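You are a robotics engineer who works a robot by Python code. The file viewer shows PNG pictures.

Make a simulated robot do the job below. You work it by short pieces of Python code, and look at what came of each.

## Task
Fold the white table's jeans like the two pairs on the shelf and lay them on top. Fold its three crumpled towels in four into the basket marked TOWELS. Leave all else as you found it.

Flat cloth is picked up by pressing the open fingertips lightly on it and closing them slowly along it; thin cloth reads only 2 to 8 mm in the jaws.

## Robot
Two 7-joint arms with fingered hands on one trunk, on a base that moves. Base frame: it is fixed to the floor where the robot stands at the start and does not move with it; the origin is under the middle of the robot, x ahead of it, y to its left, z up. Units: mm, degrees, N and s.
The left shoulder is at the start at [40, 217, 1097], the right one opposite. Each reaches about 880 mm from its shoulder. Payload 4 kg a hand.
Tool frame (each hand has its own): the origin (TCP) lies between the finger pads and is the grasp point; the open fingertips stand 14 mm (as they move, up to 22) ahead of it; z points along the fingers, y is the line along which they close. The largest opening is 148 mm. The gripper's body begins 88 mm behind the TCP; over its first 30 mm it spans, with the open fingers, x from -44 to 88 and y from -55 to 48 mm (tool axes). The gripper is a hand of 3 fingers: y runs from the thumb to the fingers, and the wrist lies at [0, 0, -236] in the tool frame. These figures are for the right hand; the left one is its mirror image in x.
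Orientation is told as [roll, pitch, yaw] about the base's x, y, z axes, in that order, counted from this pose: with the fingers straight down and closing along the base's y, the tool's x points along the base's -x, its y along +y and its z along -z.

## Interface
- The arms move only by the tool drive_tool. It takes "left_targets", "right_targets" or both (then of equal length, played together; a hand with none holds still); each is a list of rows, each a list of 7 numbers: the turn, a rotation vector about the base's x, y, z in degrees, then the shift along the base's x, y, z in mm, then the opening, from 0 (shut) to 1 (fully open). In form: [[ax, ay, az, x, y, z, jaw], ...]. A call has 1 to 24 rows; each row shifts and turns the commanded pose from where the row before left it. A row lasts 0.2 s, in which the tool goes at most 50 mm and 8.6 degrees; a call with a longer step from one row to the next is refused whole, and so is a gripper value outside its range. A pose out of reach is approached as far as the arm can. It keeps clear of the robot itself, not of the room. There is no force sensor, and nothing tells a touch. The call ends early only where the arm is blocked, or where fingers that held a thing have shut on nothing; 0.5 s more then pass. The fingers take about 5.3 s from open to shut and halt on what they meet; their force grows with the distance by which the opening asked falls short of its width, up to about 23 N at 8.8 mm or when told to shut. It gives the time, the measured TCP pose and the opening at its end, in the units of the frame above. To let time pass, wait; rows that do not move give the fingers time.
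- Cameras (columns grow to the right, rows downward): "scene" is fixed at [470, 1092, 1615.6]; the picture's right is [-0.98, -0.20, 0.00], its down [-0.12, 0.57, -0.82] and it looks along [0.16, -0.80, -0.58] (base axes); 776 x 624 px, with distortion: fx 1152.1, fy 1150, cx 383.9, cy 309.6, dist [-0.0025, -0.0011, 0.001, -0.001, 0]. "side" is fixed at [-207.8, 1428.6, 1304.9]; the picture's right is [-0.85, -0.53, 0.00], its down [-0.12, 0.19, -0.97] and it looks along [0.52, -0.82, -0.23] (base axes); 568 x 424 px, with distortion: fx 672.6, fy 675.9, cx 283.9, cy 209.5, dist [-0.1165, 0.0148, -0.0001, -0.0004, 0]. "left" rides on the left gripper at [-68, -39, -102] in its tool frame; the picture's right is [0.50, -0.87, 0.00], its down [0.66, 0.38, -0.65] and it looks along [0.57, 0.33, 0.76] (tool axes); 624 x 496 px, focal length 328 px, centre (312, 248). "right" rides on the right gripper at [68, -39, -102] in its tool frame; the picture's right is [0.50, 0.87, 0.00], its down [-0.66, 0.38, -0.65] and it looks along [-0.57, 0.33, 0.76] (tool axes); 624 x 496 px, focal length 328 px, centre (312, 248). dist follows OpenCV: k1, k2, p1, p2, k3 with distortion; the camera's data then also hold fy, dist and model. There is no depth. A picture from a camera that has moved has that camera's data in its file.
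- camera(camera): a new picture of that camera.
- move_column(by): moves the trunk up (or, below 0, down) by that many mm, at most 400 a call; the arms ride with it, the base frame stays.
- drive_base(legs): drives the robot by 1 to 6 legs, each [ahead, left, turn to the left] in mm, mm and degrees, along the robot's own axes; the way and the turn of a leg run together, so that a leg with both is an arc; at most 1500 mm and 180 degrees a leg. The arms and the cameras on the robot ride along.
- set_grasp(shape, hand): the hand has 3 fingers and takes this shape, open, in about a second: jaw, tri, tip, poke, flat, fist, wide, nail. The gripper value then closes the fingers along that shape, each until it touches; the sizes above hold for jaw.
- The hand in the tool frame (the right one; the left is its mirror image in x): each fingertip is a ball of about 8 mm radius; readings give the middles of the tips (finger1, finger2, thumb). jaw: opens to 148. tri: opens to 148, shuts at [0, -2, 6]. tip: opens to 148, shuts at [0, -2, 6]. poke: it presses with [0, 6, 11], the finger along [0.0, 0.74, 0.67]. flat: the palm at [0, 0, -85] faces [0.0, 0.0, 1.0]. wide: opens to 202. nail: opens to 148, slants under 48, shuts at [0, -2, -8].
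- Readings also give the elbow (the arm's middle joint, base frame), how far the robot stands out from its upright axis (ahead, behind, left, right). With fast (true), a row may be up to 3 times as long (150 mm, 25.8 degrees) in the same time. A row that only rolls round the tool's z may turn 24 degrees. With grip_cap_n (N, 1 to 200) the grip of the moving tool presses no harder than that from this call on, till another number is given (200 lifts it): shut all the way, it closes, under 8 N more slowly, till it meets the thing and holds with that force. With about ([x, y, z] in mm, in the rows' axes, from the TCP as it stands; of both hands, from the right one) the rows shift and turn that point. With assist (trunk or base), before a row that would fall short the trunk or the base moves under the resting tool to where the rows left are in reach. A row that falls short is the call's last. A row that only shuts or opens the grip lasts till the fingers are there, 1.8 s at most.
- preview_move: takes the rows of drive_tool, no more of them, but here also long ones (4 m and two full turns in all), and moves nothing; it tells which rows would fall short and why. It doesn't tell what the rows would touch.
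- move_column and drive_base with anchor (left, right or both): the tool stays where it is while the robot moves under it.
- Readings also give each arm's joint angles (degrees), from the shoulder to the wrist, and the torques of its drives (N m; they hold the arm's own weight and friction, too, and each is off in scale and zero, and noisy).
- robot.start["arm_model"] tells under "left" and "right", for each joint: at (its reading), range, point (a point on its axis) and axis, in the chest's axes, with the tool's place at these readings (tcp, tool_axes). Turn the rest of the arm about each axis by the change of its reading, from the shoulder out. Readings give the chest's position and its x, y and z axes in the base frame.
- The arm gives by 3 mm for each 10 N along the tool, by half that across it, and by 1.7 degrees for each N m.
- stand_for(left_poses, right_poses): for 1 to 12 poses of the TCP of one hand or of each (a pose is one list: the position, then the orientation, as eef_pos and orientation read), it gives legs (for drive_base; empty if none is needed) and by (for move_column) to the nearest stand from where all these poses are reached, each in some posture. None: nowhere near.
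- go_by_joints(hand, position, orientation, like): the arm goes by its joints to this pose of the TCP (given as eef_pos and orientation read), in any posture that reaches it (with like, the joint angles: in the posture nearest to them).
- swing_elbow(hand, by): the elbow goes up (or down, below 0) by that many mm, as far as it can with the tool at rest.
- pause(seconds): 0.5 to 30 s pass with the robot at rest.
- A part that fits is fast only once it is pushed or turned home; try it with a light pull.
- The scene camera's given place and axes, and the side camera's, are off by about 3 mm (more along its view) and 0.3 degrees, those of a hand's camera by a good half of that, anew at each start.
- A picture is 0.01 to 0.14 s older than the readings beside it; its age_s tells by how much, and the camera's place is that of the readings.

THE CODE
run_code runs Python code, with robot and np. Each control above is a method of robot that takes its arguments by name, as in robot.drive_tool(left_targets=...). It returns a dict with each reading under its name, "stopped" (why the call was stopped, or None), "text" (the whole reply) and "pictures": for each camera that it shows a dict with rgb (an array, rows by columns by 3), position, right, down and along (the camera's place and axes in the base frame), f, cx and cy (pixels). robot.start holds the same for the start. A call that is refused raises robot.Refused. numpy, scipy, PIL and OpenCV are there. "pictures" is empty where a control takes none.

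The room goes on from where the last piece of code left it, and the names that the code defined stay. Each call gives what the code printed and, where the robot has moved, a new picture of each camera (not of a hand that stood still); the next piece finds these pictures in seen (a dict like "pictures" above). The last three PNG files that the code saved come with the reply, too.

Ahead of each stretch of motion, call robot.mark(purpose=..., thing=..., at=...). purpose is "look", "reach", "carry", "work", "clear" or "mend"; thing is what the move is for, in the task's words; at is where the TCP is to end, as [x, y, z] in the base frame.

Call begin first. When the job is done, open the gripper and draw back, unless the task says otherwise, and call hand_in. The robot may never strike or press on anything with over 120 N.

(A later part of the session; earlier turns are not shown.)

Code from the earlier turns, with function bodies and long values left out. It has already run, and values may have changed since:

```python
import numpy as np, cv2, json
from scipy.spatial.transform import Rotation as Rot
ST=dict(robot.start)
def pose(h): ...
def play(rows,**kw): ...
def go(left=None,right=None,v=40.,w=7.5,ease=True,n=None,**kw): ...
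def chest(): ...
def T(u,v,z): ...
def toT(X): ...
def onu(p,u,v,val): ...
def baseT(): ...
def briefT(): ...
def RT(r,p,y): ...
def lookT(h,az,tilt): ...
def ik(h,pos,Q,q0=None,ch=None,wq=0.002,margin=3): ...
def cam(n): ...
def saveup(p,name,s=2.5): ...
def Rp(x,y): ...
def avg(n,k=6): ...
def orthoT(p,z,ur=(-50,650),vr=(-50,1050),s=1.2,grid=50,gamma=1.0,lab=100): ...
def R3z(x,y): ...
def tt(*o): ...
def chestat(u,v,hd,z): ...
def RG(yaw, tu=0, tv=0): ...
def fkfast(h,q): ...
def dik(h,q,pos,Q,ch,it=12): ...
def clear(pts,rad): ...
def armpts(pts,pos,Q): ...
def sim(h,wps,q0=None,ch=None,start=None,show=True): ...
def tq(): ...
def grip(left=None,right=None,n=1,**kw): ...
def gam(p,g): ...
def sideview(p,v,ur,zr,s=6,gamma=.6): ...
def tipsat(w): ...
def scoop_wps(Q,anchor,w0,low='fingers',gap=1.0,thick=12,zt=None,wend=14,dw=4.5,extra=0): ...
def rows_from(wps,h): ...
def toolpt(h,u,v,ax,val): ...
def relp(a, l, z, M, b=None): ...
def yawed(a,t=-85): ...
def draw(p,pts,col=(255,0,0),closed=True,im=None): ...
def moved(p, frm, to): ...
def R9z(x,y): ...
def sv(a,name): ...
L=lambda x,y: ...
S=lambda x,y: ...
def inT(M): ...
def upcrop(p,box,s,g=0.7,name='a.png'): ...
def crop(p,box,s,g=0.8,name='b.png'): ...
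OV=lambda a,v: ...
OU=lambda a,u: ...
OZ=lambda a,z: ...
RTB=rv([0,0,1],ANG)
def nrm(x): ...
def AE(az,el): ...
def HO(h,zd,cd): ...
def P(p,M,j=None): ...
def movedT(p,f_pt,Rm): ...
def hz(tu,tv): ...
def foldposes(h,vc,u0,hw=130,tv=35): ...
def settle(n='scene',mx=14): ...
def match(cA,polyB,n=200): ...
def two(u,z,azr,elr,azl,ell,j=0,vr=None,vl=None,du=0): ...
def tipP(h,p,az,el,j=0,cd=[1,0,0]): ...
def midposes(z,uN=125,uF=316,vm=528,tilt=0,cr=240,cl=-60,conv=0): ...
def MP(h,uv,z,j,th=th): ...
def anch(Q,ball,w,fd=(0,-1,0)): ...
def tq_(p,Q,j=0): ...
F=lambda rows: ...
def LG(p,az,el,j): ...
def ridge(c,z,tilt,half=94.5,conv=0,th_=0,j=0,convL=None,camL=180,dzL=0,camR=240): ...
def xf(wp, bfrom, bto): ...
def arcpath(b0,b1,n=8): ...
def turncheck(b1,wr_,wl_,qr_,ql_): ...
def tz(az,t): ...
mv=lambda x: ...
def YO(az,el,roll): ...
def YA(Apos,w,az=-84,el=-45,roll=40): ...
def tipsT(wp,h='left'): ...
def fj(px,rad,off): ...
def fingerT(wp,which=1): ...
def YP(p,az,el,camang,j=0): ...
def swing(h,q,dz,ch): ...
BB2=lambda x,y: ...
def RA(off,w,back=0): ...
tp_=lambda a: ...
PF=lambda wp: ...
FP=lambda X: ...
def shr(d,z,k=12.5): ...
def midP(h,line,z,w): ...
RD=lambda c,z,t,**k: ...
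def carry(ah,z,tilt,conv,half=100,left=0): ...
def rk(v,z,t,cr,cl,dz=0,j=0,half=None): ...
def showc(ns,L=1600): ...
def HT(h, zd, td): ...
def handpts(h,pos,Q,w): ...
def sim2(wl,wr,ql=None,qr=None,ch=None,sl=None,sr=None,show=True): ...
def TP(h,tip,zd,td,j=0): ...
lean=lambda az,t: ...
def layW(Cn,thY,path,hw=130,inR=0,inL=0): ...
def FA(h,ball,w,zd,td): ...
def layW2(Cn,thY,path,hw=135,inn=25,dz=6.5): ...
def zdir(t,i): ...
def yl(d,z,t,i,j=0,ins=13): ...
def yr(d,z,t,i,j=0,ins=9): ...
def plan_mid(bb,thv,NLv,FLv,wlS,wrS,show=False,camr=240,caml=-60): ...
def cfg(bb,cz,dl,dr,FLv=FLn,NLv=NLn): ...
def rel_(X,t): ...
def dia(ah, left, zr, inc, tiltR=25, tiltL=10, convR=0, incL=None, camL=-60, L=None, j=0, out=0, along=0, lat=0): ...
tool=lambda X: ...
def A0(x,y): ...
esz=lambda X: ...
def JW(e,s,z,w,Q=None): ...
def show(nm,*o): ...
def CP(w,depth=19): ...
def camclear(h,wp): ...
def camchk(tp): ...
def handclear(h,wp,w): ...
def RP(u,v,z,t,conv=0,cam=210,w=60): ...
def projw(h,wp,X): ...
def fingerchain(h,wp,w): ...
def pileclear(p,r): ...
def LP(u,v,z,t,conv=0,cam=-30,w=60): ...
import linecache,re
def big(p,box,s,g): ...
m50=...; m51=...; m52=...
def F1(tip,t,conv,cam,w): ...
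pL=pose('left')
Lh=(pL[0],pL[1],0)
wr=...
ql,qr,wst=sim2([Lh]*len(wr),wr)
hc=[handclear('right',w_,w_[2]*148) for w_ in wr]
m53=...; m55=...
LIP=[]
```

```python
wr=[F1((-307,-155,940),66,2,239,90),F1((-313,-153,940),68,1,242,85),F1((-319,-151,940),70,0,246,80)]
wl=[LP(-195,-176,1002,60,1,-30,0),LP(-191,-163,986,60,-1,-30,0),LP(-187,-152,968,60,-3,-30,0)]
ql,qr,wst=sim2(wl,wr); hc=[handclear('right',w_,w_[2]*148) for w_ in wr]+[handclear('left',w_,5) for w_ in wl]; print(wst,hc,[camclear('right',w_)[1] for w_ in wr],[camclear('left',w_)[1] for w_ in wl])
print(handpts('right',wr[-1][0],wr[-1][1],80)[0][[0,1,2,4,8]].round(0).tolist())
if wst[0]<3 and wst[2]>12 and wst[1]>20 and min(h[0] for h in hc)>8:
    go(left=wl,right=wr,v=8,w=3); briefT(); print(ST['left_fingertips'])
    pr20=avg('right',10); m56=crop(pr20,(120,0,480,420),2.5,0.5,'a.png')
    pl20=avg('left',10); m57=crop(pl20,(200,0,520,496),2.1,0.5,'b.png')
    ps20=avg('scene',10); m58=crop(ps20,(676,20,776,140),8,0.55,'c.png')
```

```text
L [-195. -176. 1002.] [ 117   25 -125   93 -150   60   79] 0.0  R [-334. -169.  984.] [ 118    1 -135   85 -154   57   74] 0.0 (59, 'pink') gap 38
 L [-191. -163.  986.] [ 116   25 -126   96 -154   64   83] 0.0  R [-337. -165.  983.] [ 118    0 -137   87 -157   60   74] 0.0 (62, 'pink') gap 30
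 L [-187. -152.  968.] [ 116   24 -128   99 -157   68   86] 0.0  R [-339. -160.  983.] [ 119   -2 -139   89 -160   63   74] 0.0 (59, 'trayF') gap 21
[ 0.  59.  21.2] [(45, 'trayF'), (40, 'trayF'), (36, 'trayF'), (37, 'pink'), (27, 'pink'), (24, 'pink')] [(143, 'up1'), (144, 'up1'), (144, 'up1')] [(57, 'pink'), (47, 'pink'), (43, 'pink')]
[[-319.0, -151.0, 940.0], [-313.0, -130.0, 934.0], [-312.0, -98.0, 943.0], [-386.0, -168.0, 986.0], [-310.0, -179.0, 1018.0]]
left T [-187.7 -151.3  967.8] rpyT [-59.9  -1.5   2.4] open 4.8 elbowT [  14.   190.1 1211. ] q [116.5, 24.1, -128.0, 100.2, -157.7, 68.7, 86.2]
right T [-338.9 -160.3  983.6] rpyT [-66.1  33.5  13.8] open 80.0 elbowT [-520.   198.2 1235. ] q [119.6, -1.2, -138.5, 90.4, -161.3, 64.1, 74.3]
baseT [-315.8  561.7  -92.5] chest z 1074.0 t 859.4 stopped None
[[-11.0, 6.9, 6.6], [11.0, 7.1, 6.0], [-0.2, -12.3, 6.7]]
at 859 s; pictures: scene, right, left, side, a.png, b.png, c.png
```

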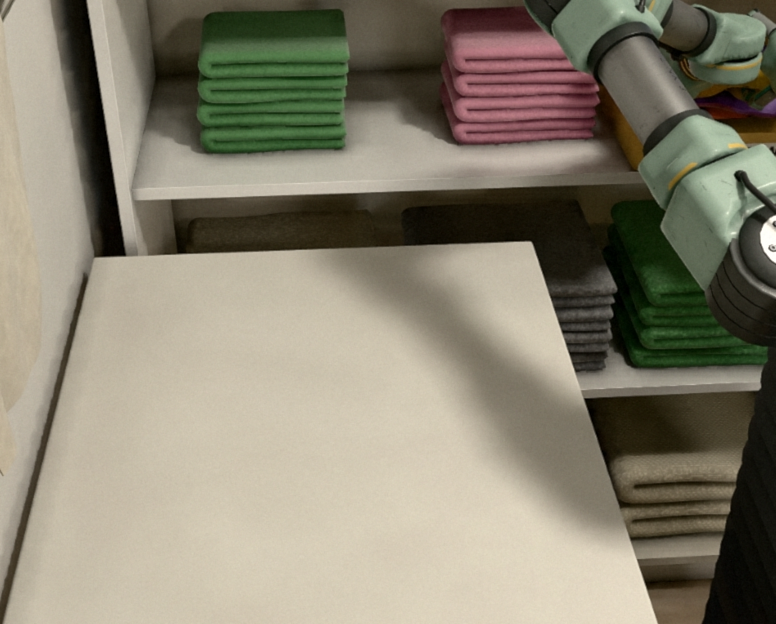

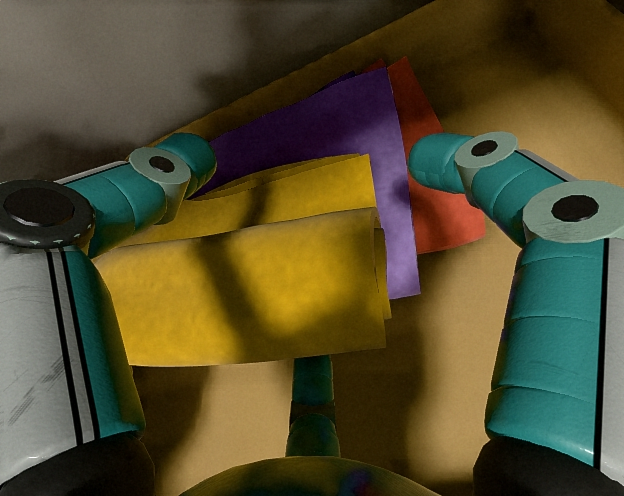

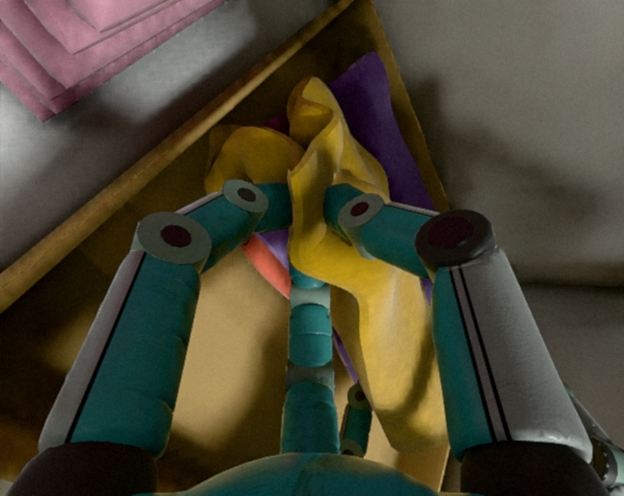

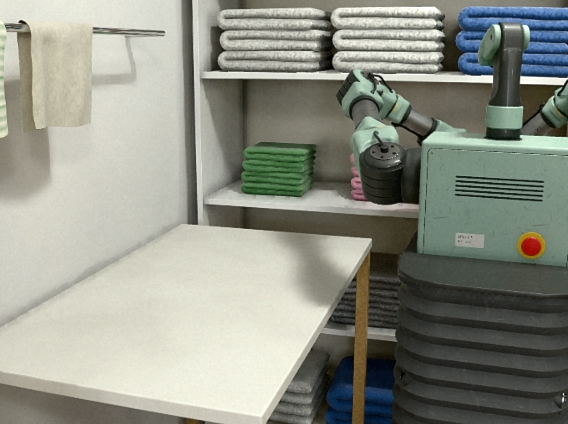

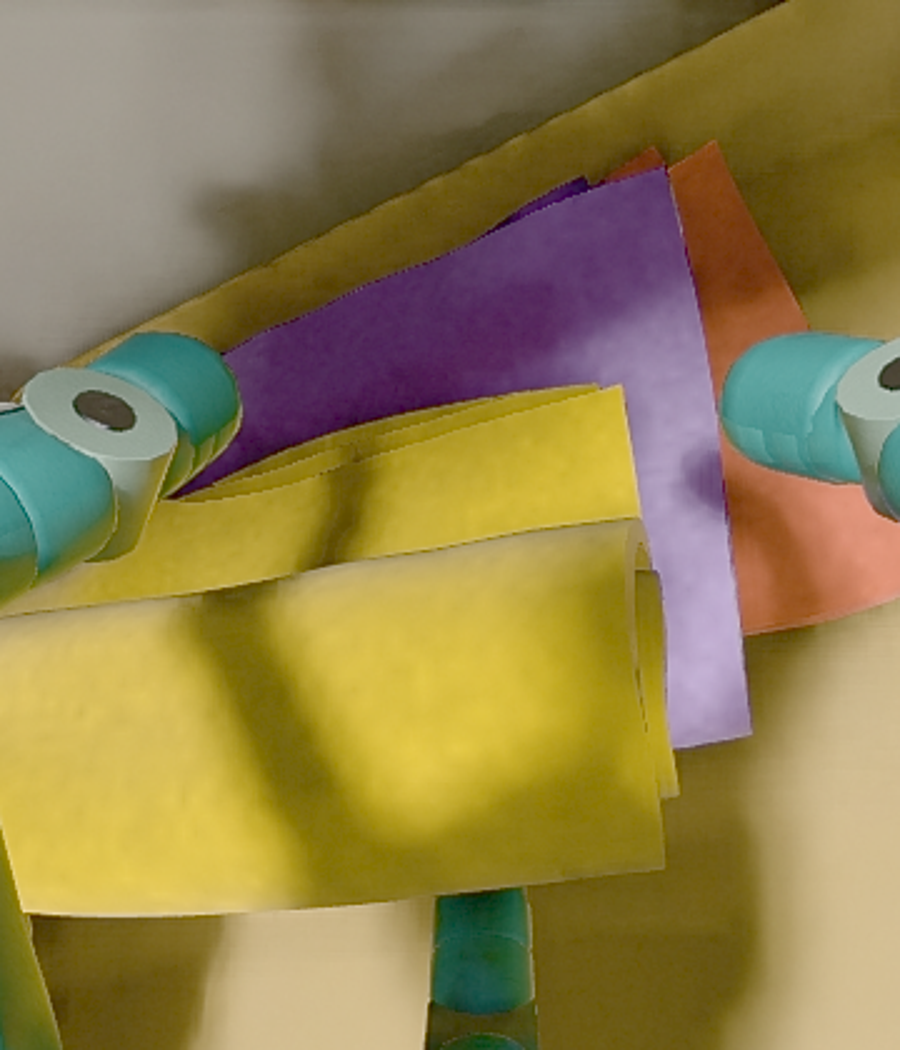

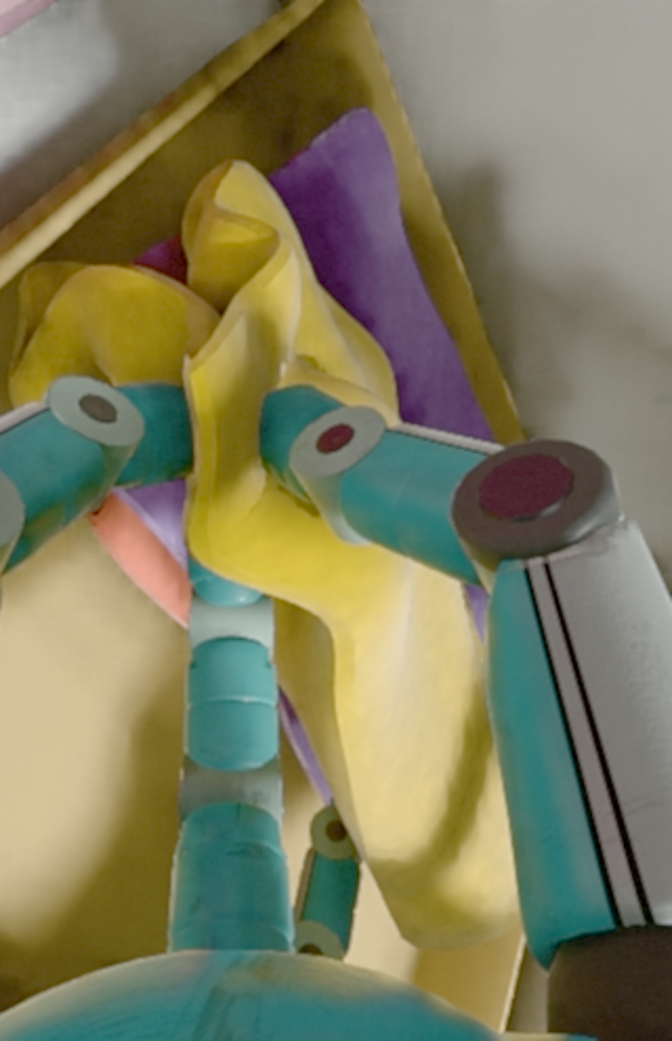

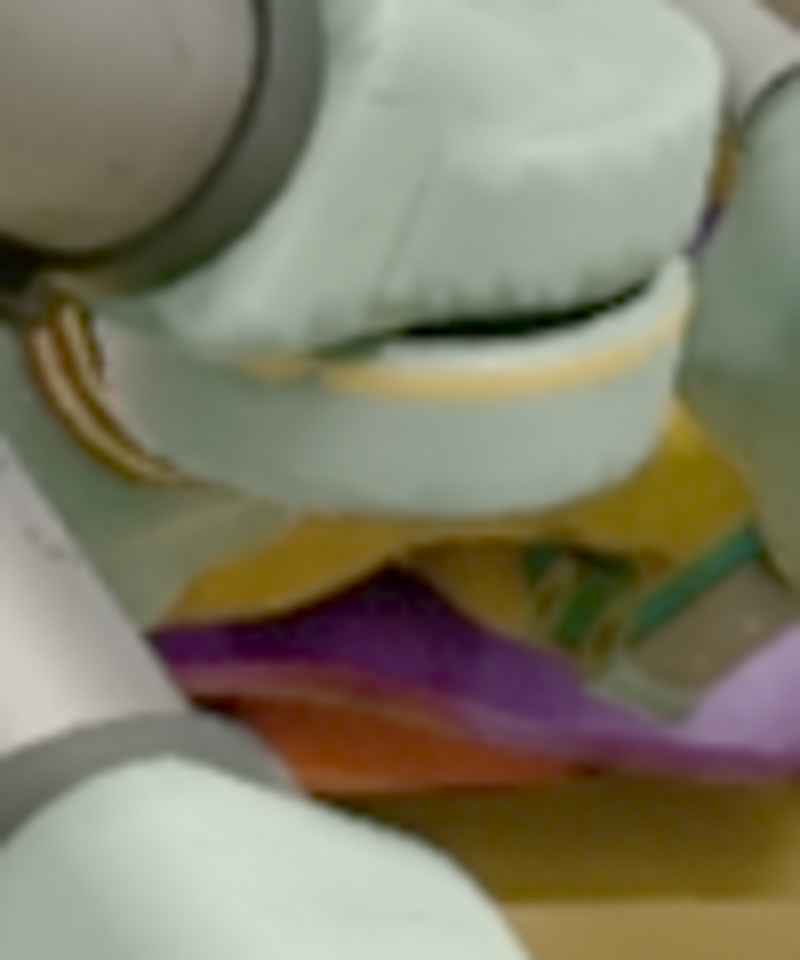

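```python
print('fold end',tt(m56(664,868),m57(410,942)))
Bf=m57
for c in [(30,913),(200,914),(400,900),(550,884)]:
    print('lip',c,match(m56(*c),[(320,615),(337,680),(345,770),(365,865),(410,942)]))
for c in [(660,800),(648,720),(636,650),(630,580),(634,525)]:
    print('L1 edge',c,match(m56(*c),[(410,942),(450,950),(495,940),(522,925),(560,890)]))
for c in [(5,615),(200,593),(400,560),(560,525)]:
    print('crest',c,match(m56(*c),[(440,570),(466,600),(487,660),(500,750),(520,900)]))
print('inner',[OZ(m56(678,795),z).tolist() for z in (945,952,960)])
print('crest ray',[OZ(m56(634,520),z).tolist() for z in (965,975,985)])
print('L1 corner',[OZ(m56(622,387),z).tolist() for z in (940,950)])
print(toT(pr20['position']))
```

```text
fold end (array([-350.1, -117.6,  949.3]), [0.1, 0.1])
lip (30, 913) (array([-242. , -129.5,  973.3]), [0.0, 0.0])
lip (200, 914) (array([-271.7, -124.4,  964.2]), [0.0, 0.0])
lip (400, 900) (array([-306. , -120.9,  955. ]), [0.0, 0.0])
lip (550, 884) (array([-331.9, -118.4,  952.5]), [0.0, 0.0])
L1 edge (660, 800) (array([-354.2, -123.7,  964.3]), [0.0, 0.0])
L1 edge (648, 720) (array([-356.7, -132.3,  974.1]), [0.0, 0.0])
L1 edge (636, 650) (array([-358.2, -140.7,  979.5]), [0.0, 0.0])
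L1 edge (630, 580) (array([-360.5, -149.5,  983.8]), [0.1, 0.1])
L1 edge (634, 525) (array([-363.6, -153.5,  984.7]), [3.4, 3.4])
crest (5, 615) (array([-248.1, -176.5,  988.8]), [5.5, 5.5])
crest (200, 593) (array([-278.2, -183.1,  975.5]), [0.0, 0.0])
crest (400, 560) (array([-319. , -178.4,  969.3]), [0.0, 0.0])
crest (560, 525) (array([-348.7, -179.1,  962. ]), [0.2, 0.2])
inner [[-355.0, -130.0, 945.0], [-356.0, -127.0, 952.0], [-356.0, -125.0, 960.0]]
crest ray [[-362.0, -172.0, 965.0], [-363.0, -165.0, 975.0], [-363.0, -158.0, 985.0]]
L1 corner [[-366.0, -226.0, 940.0], [-367.0, -217.0, 950.0]]
[-370.4  -88.1 1084.4]
at 859 s; pictures: none, as the robot has not moved
```

```python
wr=[F1((-321,-151,957),72,0,248,78),F1((-323,-152,975),74,0,250,76)]
wl=[LP(-188,-153,983,60,-1,-30,0),LP(-189,-155,998,60,1,-30,0)]
ql,qr,wst=sim2(wl,wr); hc=[handclear('right',w_,w_[2]*148) for w_ in wr]+[handclear('left',w_,5) for w_ in wl]; print(wst,hc,[camclear('right',w_)[1] for w_ in wr],[camclear('left',w_)[1] for w_ in wl])
print(handpts('right',wr[-1][0],wr[-1][1],76)[0][[0,1,2,4,8]].round(0).tolist())
if wst[0]<3 and wst[2]>12 and wst[1]>20 and min(h[0] for h in hc)>8:
    go(left=wl,right=wr,v=6,w=3); briefT(); print(ST['left_fingertips'])
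    pr21=avg('right',10); m59=crop(pr21,(120,0,480,420),2.5,0.5,'a.png')
    pl21=avg('left',10); m60=crop(pl21,(200,0,520,496),2.1,0.5,'b.png')
    ps21=avg('scene',10); m61=crop(ps21,(676,0,776,120),8,0.55,'c.png')
```

```text
L [-188. -153.  983.] [ 117   25 -127   99 -155   65   84] 0.0  R [-339. -159. 1000.] [ 121   -2 -139   90 -161   64   73] 0.0 (64, 'pink') gap 30
 L [-189. -155.  998.] [ 118   27 -126   99 -153   62   82] 0.0  R [-339. -158. 1018.] [ 123   -2 -140   91 -162   65   72] 0.0 (62, 'pink') gap 38
[ 0.  62.  29.8] [(44, 'trayF'), (56, 'trayF'), (29, 'pink'), (36, 'pink')] [(128, 'up1'), (112, 'up1')] [(48, 'pink'), (56, 'pink')]
[[-323.0, -152.0, 975.0], [-318.0, -131.0, 967.0], [-317.0, -98.0, 973.0], [-384.0, -166.0, 1024.0], [-309.0, -174.0, 1050.0]]
left T [-188.3 -156.   997.3] rpyT [-60.3   0.1  -0.6] open 4.8 elbowT [  29.   199.5 1219. ] q [118.2, 26.8, -125.5, 99.5, -154.0, 64.1, 82.4]
right T [-338.3 -158.3 1018.3] rpyT [-69.2  38.1  13.4] open 76.2 elbowT [-518.1  209.1 1255. ] q [123.1, -1.4, -139.0, 92.0, -162.6, 65.3, 71.7]
baseT [-315.8  561.7  -92.5] chest z 1074.0 t 861.2 stopped None
[[-11.0, 6.9, 6.6], [11.0, 7.1, 6.0], [-0.2, -12.3, 6.7]]
at 861 s; pictures: scene, right, left, side, a.png, b.png, c.png
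```

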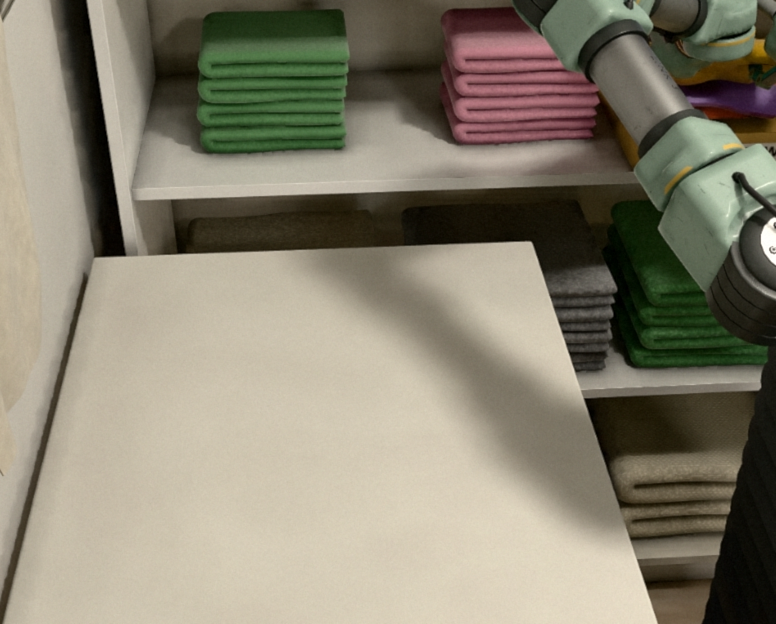

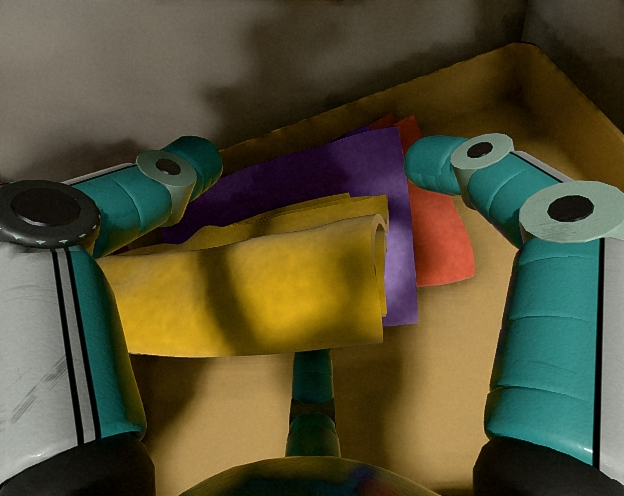

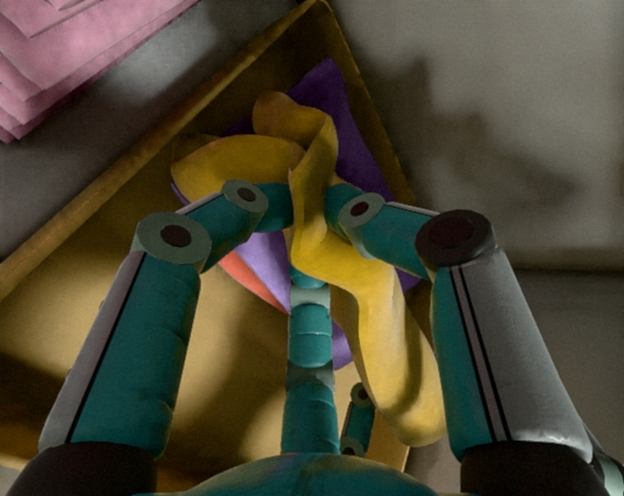

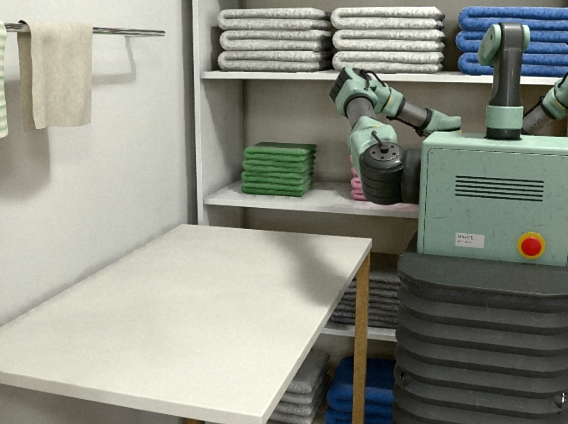

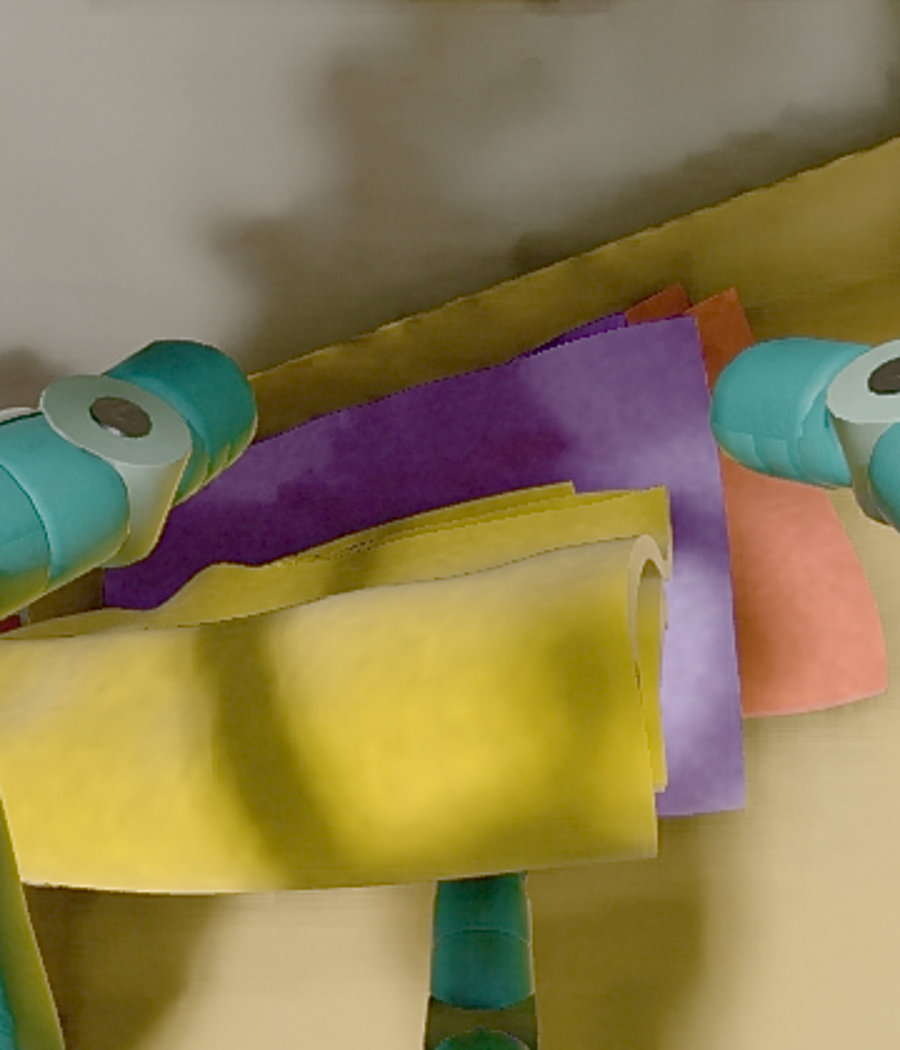

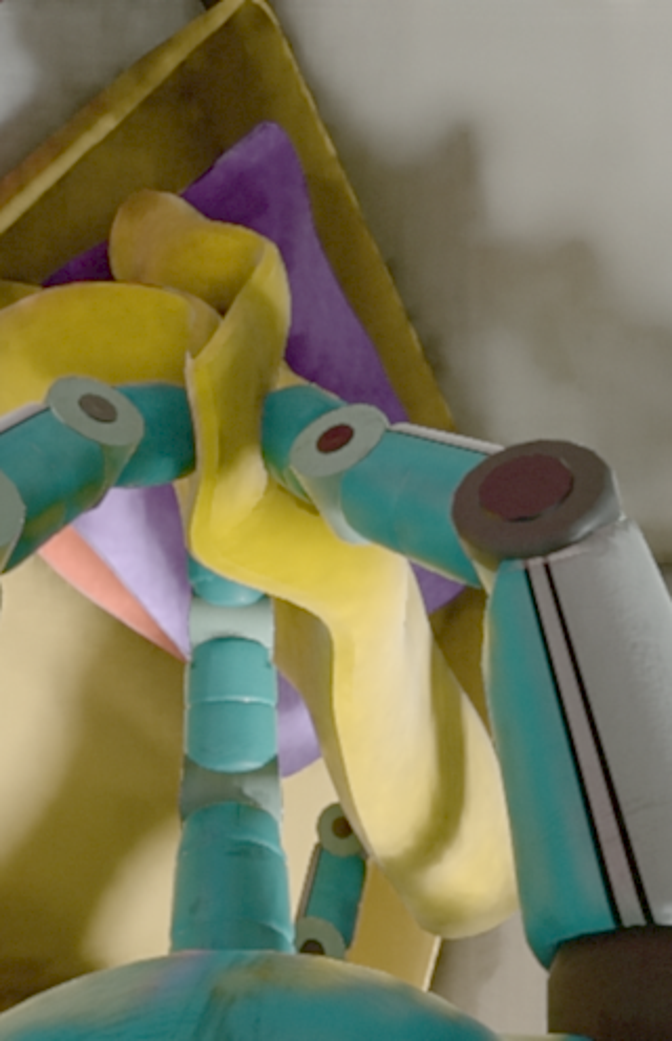

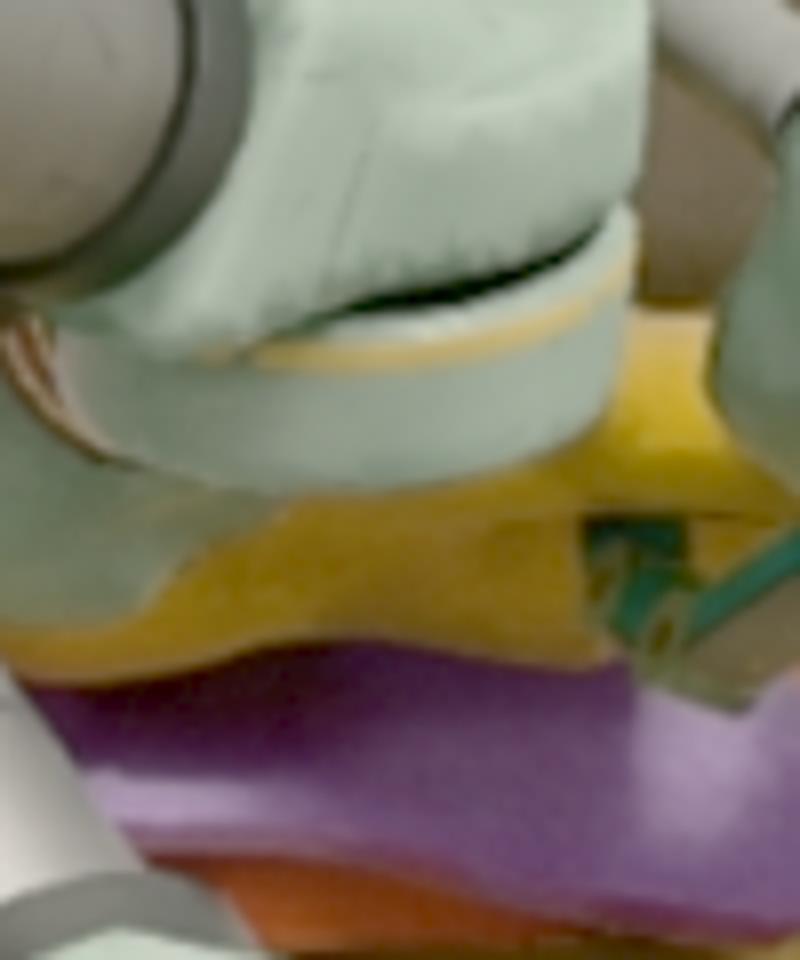

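```python
print('fold end',tt(m59(656,856),m60(424,930)))
Bf=m60
for c in [(200,893),(400,882),(550,868)]:
    print('lip',c,match(m59(*c),[(320,615),(337,680),(345,770),(365,865),(424,930)]))
for c in [(652,790),(643,720),(634,660),(627,600),(634,548)]:
    print('L1 edge',c,match(m59(*c),[(424,930),(450,938),(490,930),(518,910),(560,870)]))
Bf=m61
print('crest',[match(m61(*c) if 0 else m59(*c),[(625,312),(710,312),(790,312)]) for c in [(400,583),(500,563),(600,542)]])
print('inner',[OZ(m59(666,790),z).tolist() for z in (980,987,995)])
print('crest ray',[OZ(m59(645,535),z).tolist() for z in (1000,1010,1020)])
print('L1 corner',[OZ(m59(666,488),z).tolist() for z in (945,955,965)],'L3',[OZ(m59(572,483),z).tolist() for z in (925,935)])
print((RTB.T@pose('right')[1]).round(2), ST['right_fingertips'])
print(robot.start['arm_model']['right']['range'])
```

```text
fold end (array([-352.2, -119.1,  985.1]), [0.1, 0.1])
lip (200, 893) (array([-274.2, -125.5,  994. ]), [0.1, 0.1])
lip (400, 882) (array([-306.8, -124.4,  981.9]), [0.1, 0.1])
lip (550, 868) (array([-333.9, -121.8,  981.1]), [0.0, 0.0])
L1 edge (652, 790) (array([-355. , -124.5,  999.7]), [0.0, 0.0])
L1 edge (643, 720) (array([-356.5, -132.3, 1007. ]), [0.0, 0.0])
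L1 edge (634, 660) (array([-357.4, -139.7, 1011.5]), [0.0, 0.0])
L1 edge (627, 600) (array([-358.7, -147.2, 1015.7]), [0.0, 0.0])
L1 edge (634, 548) (array([-361.7, -152.4, 1017.7]), [1.6, 1.6])
crest [(array([-320.9, -167.1, 1009.5]), [0.0, 0.0]), (array([-339.2, -165. , 1009.8]), [0.1, 0.1]), (array([-353. , -170.1, 1005.2]), [3.6, 3.6])]
inner [[-356.0, -131.0, 980.0], [-356.0, -129.0, 987.0], [-357.0, -126.0, 995.0]]
crest ray [[-363.0, -170.0, 1000.0], [-363.0, -162.0, 1010.0], [-364.0, -154.0, 1020.0]]
L1 corner [[-371.0, -225.0, 945.0], [-371.0, -216.0, 955.0], [-370.0, -208.0, 965.0]] L3 [[-345.0, -254.0, 925.0], [-346.0, -245.0, 935.0]]
[[-0.8 -0.6  0. ]
 [-0.2  0.2 -1. ]
 [ 0.6 -0.7 -0.3]] [[40.8, 22.7, 5.8], [-39.9, 23.5, 6.2], [-0.2, -46.1, 6.1]]
[[-66.0, 170.0], [-23.0, 147.0], [-147.0, 147.0], [2.0, 144.0], [-164.0, 164.0], [-164.0, 164.0], [-172.0, 172.0]]
at 861 s; pictures: none, as the robot has not moved
```

```python
pL=pose('left'); Lh=(pL[0],pL[1],0); pR=pose('right')
ch0=chest()
for dz in (0,-50,-100):
    ch=(ch0[0]+np.array([0,0,dz]),ch0[1])
    ql0=np.array(ST['left_joint angles'],float); qr0=np.array(ST['right_joint angles'],float)
    for k in np.linspace(0,1,6)[1:]:
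        c=(ch0[0]+np.array([0,0,dz*k]),ch0[1])
        ql0,qr0,w0=sim2([Lh],[(pR[0],pR[1],0.5)],ql0,qr0,ch=c,show=False)
    print('dz',dz,ql0.round(0),qr0.round(0),w0)
    for t,cam in ((80,255),(86,260),(92,262)):
        a,b,w1=sim2([Lh],[F1((-323,-152,978),t,0,cam,70)],ql0,qr0,ch=ch,show=False); print('   tilt',t,b.round(0),w1,handclear('right',F1((-323,-152,978),t,0,cam,70),70))
```

```text
dz 0 [ 118.   27. -125.   98. -154.   63.   82.] [ 122.   -2. -139.   91. -162.   65.   71.] [ 0.1 62.  37.3]
   tilt 80 [ 125.   -8. -146.   91. -163.   67.   76.] [19.  62.  25.9] (52, 'trayF')
   tilt 86 [ 125.  -12. -146.   89. -163.   72.   70.] [47.1 62.  10. ] (49, 'trayF')
   tilt 92 [ 125.  -14. -146.   88. -163.   77.   67.] [76.3 53.  -2.7] (42, 'trayF')
dz -50 [ 123.   27. -124.   97. -145.   62.   76.] [ 127.   -0. -137.   90. -155.   61.   67.] [ 0.  62.  37.3]
   tilt 80 [ 130.   -6. -145.   93. -163.   64.   75.] [ 0.1 62.  38. ] (52, 'trayF')
   tilt 86 [ 130.  -10. -146.   92. -163.   69.   71.] [26.6 62.  26.3] (49, 'trayF')
   tilt 92 [ 130.  -13. -146.   90. -163.   74.   68.] [55.5 53.  14.3] (42, 'trayF')
dz -100 [ 127.   26. -123.   93. -137.   62.   69.] [ 132.    0. -135.   87. -147.   57.   61.] [ 0.  62.  37.3]
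   tilt 80 [ 132.   -2. -139.   91. -158.   63.   65.] [ 0. 62. 38.] (52, 'trayF')
   tilt 86 [ 135.   -8. -146.   93. -163.   65.   72.] [ 5.7 62.  38.3] (49, 'trayF')
   tilt 92 [ 134.  -11. -146.   92. -163.   71.   69.] [34.6 53.  31.7] (42, 'trayF')
at 861 s; pictures: none, as the robot has not moved
```

```python
for t,cv,cam in ((74,0,254),(73,0,258),(72,0,262),(73,3,258),(75,3,256),(73,-3,258)):
    a,b,w1=sim2([Lh]*2,[F1((-323,-152,976),t,cv,cam,50),F1((-323,-152,976),t,cv,cam,0)],show=False); w_=F1((-323,-152,976),t,cv,cam,44)
    print(t,cv,cam,b.round(0),w1,handpts('right',w_[0],w_[1],44)[0][[0,4,8]].round(0).tolist())
t,cv,cam=74,0,256
a,b,w1=sim2([Lh]*2,[F1((-323,-152,976),t,cv,cam,50),F1((-323,-152,976),t,cv,cam,0)],show=False); print(toT(F1((-323,-152,976),t,cv,cam,0)[0]))
PW=[((-330,-190,1030,72),(-195,-180,1040,62)),((-336,-240,1066,70),(-200,-225,1080,64)),((-345,-310,1066,70),(-208,-300,1082,66)),((-345,-315,1046,70),(-208,-305,1062,66)),((-345,-270,1032,68),(-208,-262,1048,64)),((-342,-230,995,62),(-206,-212,1003,62)),((-340,-203,945,55),(-204,-178,945,58))]
wr=[RP(*r_,2,258,0) for r_,l_ in PW]; wl=[LP(*l_,1 if i<5 else -5,-30,0) for i,(r_,l_) in enumerate(PW)]
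a2,b2,w2=sim2(wl,wr,a,b); print(w2)
print([camclear('right',x)[1] for x in wr],[camclear('left',x)[1] for x in wl])
print([handclear('right',x,0) for x in wr],[handclear('left',x,0) for x in wl])
```

```text
74 0 254 [ 122.   -8. -146.   91. -163.   65.   78.] [ 0.8 54.  33.5] [[-323.0, -152.0, 976.0], [-360.0, -162.0, 1011.0], [-310.0, -166.0, 1024.0]]
73 0 258 [ 121.   -6. -142.   91. -163.   66.   69.] [ 0.  56.  29.9] [[-323.0, -152.0, 976.0], [-358.0, -163.0, 1013.0], [-307.0, -166.0, 1023.0]]
72 0 262 [ 122.   -6. -143.   91. -161.   64.   65.] [ 0.  58.  26.5] [[-323.0, -152.0, 976.0], [-355.0, -165.0, 1015.0], [-304.0, -167.0, 1022.0]]
73 3 258 [ 123.   -7. -146.   92. -163.   60.   75.] [ 6.5 56.  39.9] [[-323.0, -152.0, 976.0], [-358.0, -165.0, 1012.0], [-307.0, -166.0, 1024.0]]
75 3 256 [ 123.   -8. -146.   91. -163.   62.   77.] [16.5 52.  35.8] [[-323.0, -152.0, 976.0], [-359.0, -164.0, 1012.0], [-309.0, -164.0, 1024.0]]
73 -3 258 [ 121.   -8. -143.   90. -159.   68.   67.] [ 0.  56.  17.8] [[-323.0, -152.0, 976.0], [-358.0, -162.0, 1013.0], [-307.0, -167.0, 1023.0]]
[-324.9 -148.4  985.1]
 L [-195. -180. 1040.] [ 119   25 -124   92 -147   60   77] 0.0  R [-330. -190. 1030.] [ 124   -5 -144   81 -152   50   66] 0.0 (47, 'up1') gap 35
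 L [-200. -225. 1080.] [ 119   21 -122   77 -139   54   69] 0.0  R [-336. -240. 1066.] [ 121   -7 -146   63 -130   36   49] 0.1 (-4, 'up1') gap 33
 L [-208. -300. 1082.] [ 110   11 -119   49 -125   43   53] 0.2  R [-345. -310. 1066.] [ 102  -14 -135   15  -93   32   -9] 0.1 (-12, 'up1') gap 33
 L [-208. -305. 1062.] [ 108   11 -119   48 -127   42   54] 0.0  R [-345. -315. 1046.] [  99  -15 -135   12  -93   31  -10] 3.1 (9, 'up1') gap 34
 L [-208. -262. 1048.] [ 112   16 -122   66 -137   48   67] 0.0  R [-345. -270. 1032.] [ 114   -8 -146   51 -121   31   39] 0.0 (12, 'up1') gap 33
 L [-206. -212. 1003.] [ 115   17 -127   81 -148   62   79] 0.0  R [-342. -230.  995.] [ 117   -6 -146   64 -124   35   44] 0.0 (31, 'up1') gap 5
 L [-204. -178.  945.] [ 112   18 -129   89 -152   65   84] 0.0  R [-340. -203.  945.] [ 116   -6 -146   68 -119   36   42] 0.0 (46, 'trayF') gap 6
[  3.1 -12.    5.2]
[(95, 'up1'), (56, 'up1'), (56, 'up1'), (76, 'up1'), (88, 'up1'), (119, 'up1'), (163, 'up1')] [(90, 'pink'), (70, 'up1'), (70, 'up1'), (90, 'up1'), (100, 'pink'), (71, 'pink'), (45, 'pink')]
[(72, 'up1'), (33, 'up1'), (33, 'up1'), (53, 'up1'), (65, 'up1'), (95, 'up1'), (54, 'trayF')] [(48, 'pink'), (46, 'up1'), (47, 'up1'), (63, 'back'), (61, 'pink'), (50, 'pink'), (24, 'pink')]
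at 861 s; pictures: none, as the robot has not moved
```

```python
print({k:v for k,v in ST.items() if 'stand' in k or 'out' in k or 'column' in k or 'trunk' in k})
fwv=RTB@np.array([0,-1.,0])
def trial(dz,df,t,cv,cam,show=False):
    w_=F1((-323,-152,976),74,0,256,0)
    a,b,w1=sim2([Lh],[w_],show=False)
    for k in np.linspace(0,1,6)[1:]:
        c=(ch0[0]+(np.array([0,0,dz])+df*fwv)*k,ch0[1]); a,b,w0=sim2([Lh],[w_],a,b,ch=c,show=False)
    PW=[((-332,-185,1015,t),(-195,-175,1035,60)),((-340,-235,1045,t),(-200,-220,1066,62)),((-345,-298,1046,t),(-206,-292,1072,64)),((-345,-300,1034,t),(-206,-295,1056,64)),((-345,-262,1018,t-2),(-206,-255,1042,62)),((-343,-225,985,t-6),(-205,-205,1000,60)),((-341,-195,945,55),(-203,-170,945,58))]
    wr=[RP(*r_,cv,cam,0) for r_,l_ in PW]; wl=[LP(*l_,2 if i<5 else -3,-30,0) for i,(r_,l_) in enumerate(PW)]
    a2,b2,w2=sim2(wl,wr,a,b,ch=c,show=show); return w0,w2
for dz,df in ((0,0),(-60,0),(-110,0),(-60,40),(-110,40),(-160,40)):
    for t,cv,cam in ((70,3,256),(64,6,250),(74,6,250)):
        print(dz,df,t,cv,cam,trial(dz,df,t,cv,cam))
```

```text
{'trunk travel left (down, up)': [-243.0, 262.0], 'stands out': [740.0, 280.0, 440.0, 280.0], "left joints allow a turn about the tool's z of": [270.0, -110.0], "right joints allow a turn about the tool's z of": [100.0, -250.0]}
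0 0 70 3 256 (array([ 0.6, 54. , 35.3]), array([ 0.1, -7. , 20.2]))
0 0 64 6 250 (array([ 0.6, 54. , 35.3]), array([ 0.1, -7. , 32.7]))
0 0 74 6 250 (array([ 0.6, 54. , 35.3]), array([ 4.2, -7. , 32.3]))
-60 0 70 3 256 (array([ 0. , 54. , 35.8]), array([ 0.2, -7. , 20.2]))
-60 0 64 6 250 (array([ 0. , 54. , 35.8]), array([ 4.7, -7. , 32.7]))
-60 0 74 6 250 (array([ 0. , 54. , 35.8]), array([ 0.2, -7. , 32.3]))
-110 0 70 3 256 (array([ 0. , 54. , 35.8]), array([ 4.4, -7. , 20.2]))
-110 0 64 6 250 (array([ 0. , 54. , 35.8]), array([18.9, -7. , 32.7]))
-110 0 74 6 250 (array([ 0. , 54. , 35.8]), array([ 0.2, -7. , 32.3]))
-60 40 70 3 256 (array([ 0. , 54. , 35.8]), array([ 0.2, -7. , 20.2]))
-60 40 64 6 250 (array([ 0. , 54. , 35.8]), array([ 0.1, -7. , 32.7]))
-60 40 74 6 250 (array([ 0. , 54. , 35.8]), array([ 0.2, -7. , 32.3]))
-110 40 70 3 256 (array([ 0. , 54. , 35.8]), array([ 0.2, -7. , 20.2]))
-110 40 64 6 250 (array([ 0. , 54. , 35.8]), array([ 0.1, -7. , 32.7]))
-110 40 74 6 250 (array([ 0. , 54. , 35.8]), array([ 0.1, -7. , 32.3]))
-160 40 70 3 256 (array([ 0. , 37. , 35.8]), array([ 0.1, -7. , 20.2]))
-160 40 64 6 250 (array([ 0. , 37. , 35.8]), array([ 0.2, -7. , 32.7]))
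-160 40 74 6 250 (array([ 0. , 37. , 35.8]), array([ 0.1, -7. , 32.3]))
at 861 s; pictures: none, as the robot has not moved
```

```python
def PWs(t,cv,cam):
    PW=[((-332,-185,1015,t),(-195,-175,1035,65)),((-340,-235,1045,t),(-200,-220,1064,72)),((-345,-298,1046,t),(-206,-292,1070,75)),((-345,-300,1034,t),(-206,-295,1056,74)),((-345,-262,1018,t-2),(-206,-255,1042,70)),((-343,-225,985,t-6),(-205,-205,1000,63)),((-341,-195,945,55),(-203,-170,945,58))]
    return [LP(*l_,2 if i<5 else -3,-30,0) for i,(r_,l_) in enumerate(PW)],[RP(*r_,cv,cam,0) for r_,l_ in PW]
def trial(dz,df,t,cv,cam,show=False):
    w_=F1((-323,-152,976),74,0,256,0)
    a,b,w1=sim2([Lh],[w_],show=False)
    for k in np.linspace(0,1,6)[1:]:
        c=(ch0[0]+(np.array([0,0,dz])+df*fwv)*k,ch0[1]); a,b,w0=sim2([Lh],[w_],a,b,ch=c,show=False)
    wl,wr=PWs(t,cv,cam); a2,b2,w2=sim2(wl,wr,a,b,ch=c,show=show); return w0,w2
for dz,df in ((0,0),(-60,0),(-60,30)):
    for t,cv,cam in ((70,5,252),(74,6,250),(74,4,256),(77,4,256)):
        print(dz,df,t,cv,cam,trial(dz,df,t,cv,cam))
trial(0,0,73,5,254,True); trial(-60,0,74,5,254,True)
```

```text
0 0 70 5 252 (array([ 0.6, 54. , 35.3]), array([ 0.1, 33. , 28.3]))
0 0 74 6 250 (array([ 0.6, 54. , 35.3]), array([ 4.2, 33. , 32.5]))
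0 0 74 4 256 (array([ 0.6, 54. , 35.3]), array([ 0.2, 33. , 24.3]))
0 0 77 4 256 (array([ 0.6, 54. , 35.3]), array([12.3, 33. , 24.1]))
-60 0 70 5 252 (array([ 0. , 54. , 35.8]), array([ 0.2, 36. , 28.3]))
-60 0 74 6 250 (array([ 0. , 54. , 35.8]), array([ 0.2, 36. , 32.5]))
-60 0 74 4 256 (array([ 0. , 54. , 35.8]), array([ 0.2, 36. , 24.3]))
-60 0 77 4 256 (array([ 0. , 54. , 35.8]), array([ 0.1, 36. , 24.1]))
-60 30 70 5 252 (array([ 0. , 54. , 35.8]), array([ 0.1, 35. , 28.3]))
-60 30 74 6 250 (array([ 0. , 54. , 35.8]), array([ 0.1, 36. , 32.5]))
-60 30 74 4 256 (array([ 0. , 54. , 35.8]), array([ 0.1, 36. , 24.3]))
-60 30 77 4 256 (array([ 0. , 54. , 35.8]), array([ 0.2, 36. , 24.1]))
 L [-195. -175. 1035.] [ 118   26 -124   95 -155   61   82] 0.0  R [-332. -185. 1015.] [ 122   -3 -143   84 -162   52   75] 0.0 (64, 'pink') gap 43
 L [-200. -220. 1064.] [ 115   23 -122   85 -160   57   83] 0.0  R [-340. -235. 1045.] [ 119   -4 -144   69 -150   39   67] 0.1 (45, 'up1') gap 50
 L [-206. -292. 1070.] [ 108   16 -120   62 -154   43   79] 0.1  R [-345. -298. 1046.] [ 109   -9 -146   41 -122   24   43] 0.1 (33, 'up1') gap 49
 L [-206. -295. 1056.] [ 107   15 -120   60 -153   43   79] 0.0  R [-345. -300. 1034.] [ 108   -9 -146   40 -124   24   44] 0.0 (42, 'up1') gap 49
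 L [-206. -255. 1042.] [ 111   19 -121   73 -154   50   80] 0.0  R [-345. -262. 1018.] [ 114   -5 -145   59 -142   32   62] 0.2 (43, 'up1') gap 50
 L [-205. -205. 1000.] [ 114   19 -125   85 -152   62   81] 0.0  R [-343. -225.  985.] [ 116   -3 -145   70 -147   38   66] 0.0 (54, 'up1') gap 30
 L [-203. -170.  945.] [ 112   21 -127   92 -154   65   84] 0.0  R [-341. -195.  945.] [ 118   -4 -146   72 -124   32   52] 0.0 (44, 'trayF') gap 28
 L [-195. -175. 1035.] [ 124   26 -123   92 -145   59   74] 0.0  R [-332. -185. 1015.] [ 127   -1 -141   84 -154   48   69] 0.0 (64, 'pink') gap 44
 L [-200. -220. 1064.] [ 121   23 -121   82 -150   55   76] 0.0  R [-340. -235. 1045.] [ 124   -3 -143   67 -140   36   58] 0.2 (45, 'up1') gap 50
 L [-206. -292. 1070.] [ 113   15 -119   58 -143   42   68] 0.1  R [-345. -298. 1046.] [ 113   -9 -144   37 -107   25   26] 0.1 (36, 'up1') gap 49
 L [-206. -295. 1056.] [ 112   14 -119   57 -142   42   68] 0.0  R [-345. -300. 1034.] [ 112   -9 -145   37 -109   24   28] 0.0 (48, 'up1') gap 49
 L [-206. -255. 1042.] [ 116   19 -120   70 -144   49   71] 0.0  R [-345. -262. 1018.] [ 119   -6 -146   57 -130   29   53] 0.1 (47, 'up1') gap 50
 L [-205. -205. 1000.] [ 119   19 -124   83 -143   61   73] 0.0  R [-343. -225.  985.] [ 122   -4 -145   70 -137   35   60] 0.0 (54, 'up1') gap 31
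 L [-203. -170.  945.] [ 118   21 -126   91 -146   65   78] 0.0  R [-341. -195.  945.] [ 124   -4 -146   71 -108   31   39] 0.1 (44, 'trayF') gap 28
at 861 s; pictures: none, as the robot has not moved
```

```python
def rows_seq(h,wps):
    p,Q=pose(h); out=[]
    for w_ in wps:
        out.append([float(x) for x in list(np.degrees(Rot.from_matrix(w_[1]@Q.T).as_rotvec()))+list(w_[0]-p)+[w_[2]]]); p,Q=w_[0],w_[1]
    return out
ws=list(np.linspace(76,10,13)[1:])
seq=[F1((-323,-152,975.5),74,0,min(257,250+1.4*(i+1)),w) for i,w in enumerate(ws)]
seq=seq+[(seq[-1][0],seq[-1][1],0.0)]*2
a,b,w1=sim2([Lh]*len(seq),seq,show=False); print(w1,b.round(0))
if w1[0]<3 and w1[2]>15:
    play({'right':rows_seq('right',seq)}); briefT(); print(ST['right_fingertips'])
    pr22=avg('right',10); m62=crop(pr22,(140,60,480,420),2.8,0.5,'a.png')
    pl22=avg('left',10); m63=crop(pl22,(260,200,520,496),3.4,0.5,'b.png')
    ps22=avg('scene',10); m64=crop(ps22,(676,0,776,120),8,0.55,'c.png')
```

```text
[ 0.2 58.  32. ] [ 122.   -8. -145.   91. -163.   65.   74.]
left T [-188.7 -155.5  997.3] rpyT [-60.3   0.1  -0.6] open 4.8 elbowT [  29.3  200.4 1219. ] q [118.3, 26.7, -125.5, 99.6, -153.9, 64.1, 82.4]
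right T [-325.9 -149.5  989.4] rpyT [-67.2  44.7  16.3] open 25.6 elbowT [-488.3  208.1 1247. ] q [122.5, -6.4, -143.6, 92.7, -163.9, 66.9, 71.8]
baseT [-315.8  561.7  -92.5] chest z 1073.0 t 864.8 stopped None
[[11.9, 6.1, 1.9], [-11.2, 5.8, 3.2], [-0.2, -15.1, 3.2]]
Traceback (most recent call last):
  File "code374", line 12, in <module>
    pr22=avg('right',10); m62=crop(pr22,(140,60,480,420),2.8,0.5,'a.png')
  File "code15", line 4, in avg
    ps=[cam(n) for _ in range(k)]; p=dict(ps[-1]); p['rgb']=np.mean([q['rgb'].astype(float) for q in ps],0).round().astype(np.uint8); return p
        ~~~^^^
TypeError: 'int' object is not callable
at 865 s; pictures: scene, right, side
```

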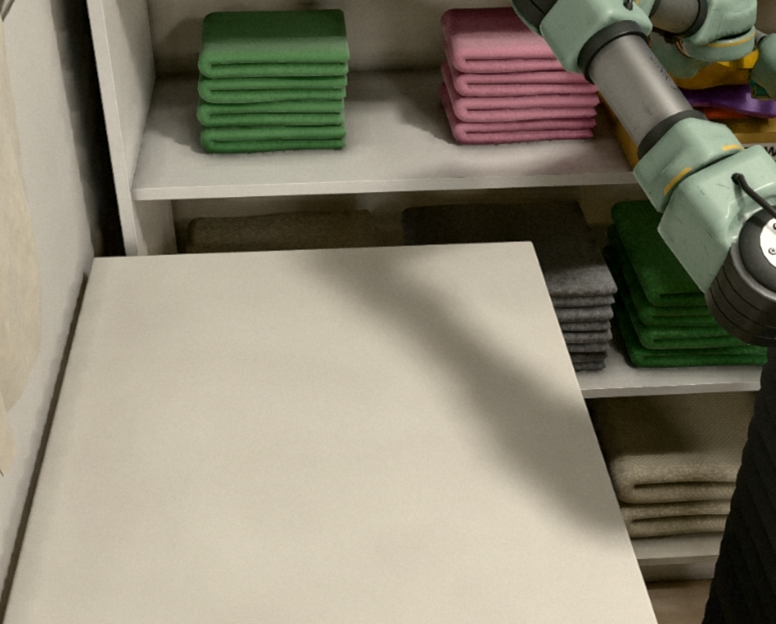

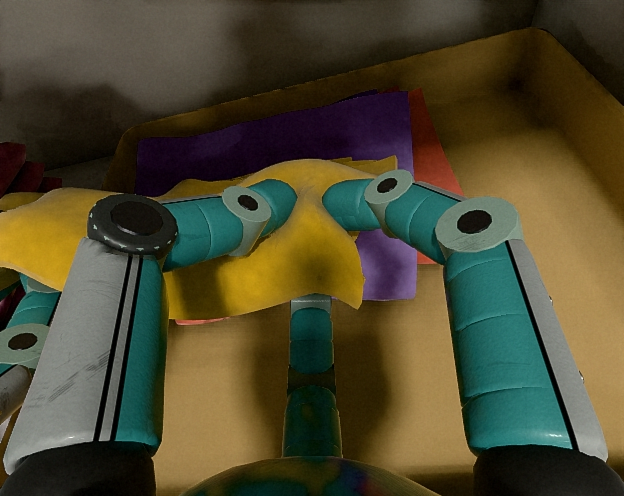

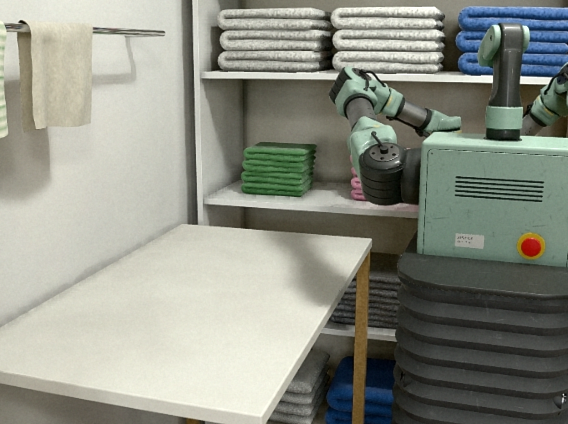

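```python
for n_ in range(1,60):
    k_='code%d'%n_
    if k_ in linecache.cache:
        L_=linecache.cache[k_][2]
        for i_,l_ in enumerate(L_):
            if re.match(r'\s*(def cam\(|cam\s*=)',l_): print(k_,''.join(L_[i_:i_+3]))
def cam(n): return robot.camera(camera=n)['pictures'][n]
pr22=avg('right',10); m62=crop(pr22,(140,60,480,420),2.8,0.5,'a.png')
pl22=avg('left',10); m63=crop(pl22,(260,200,520,496),3.4,0.5,'b.png')
ps22=avg('scene',10); m64=crop(ps22,(676,0,776,120),8,0.55,'c.png')
```

```text
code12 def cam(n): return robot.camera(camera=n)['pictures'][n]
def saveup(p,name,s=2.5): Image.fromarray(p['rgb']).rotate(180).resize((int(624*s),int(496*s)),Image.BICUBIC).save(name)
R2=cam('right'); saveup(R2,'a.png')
at 865 s; pictures: a.png, b.png, c.png
```

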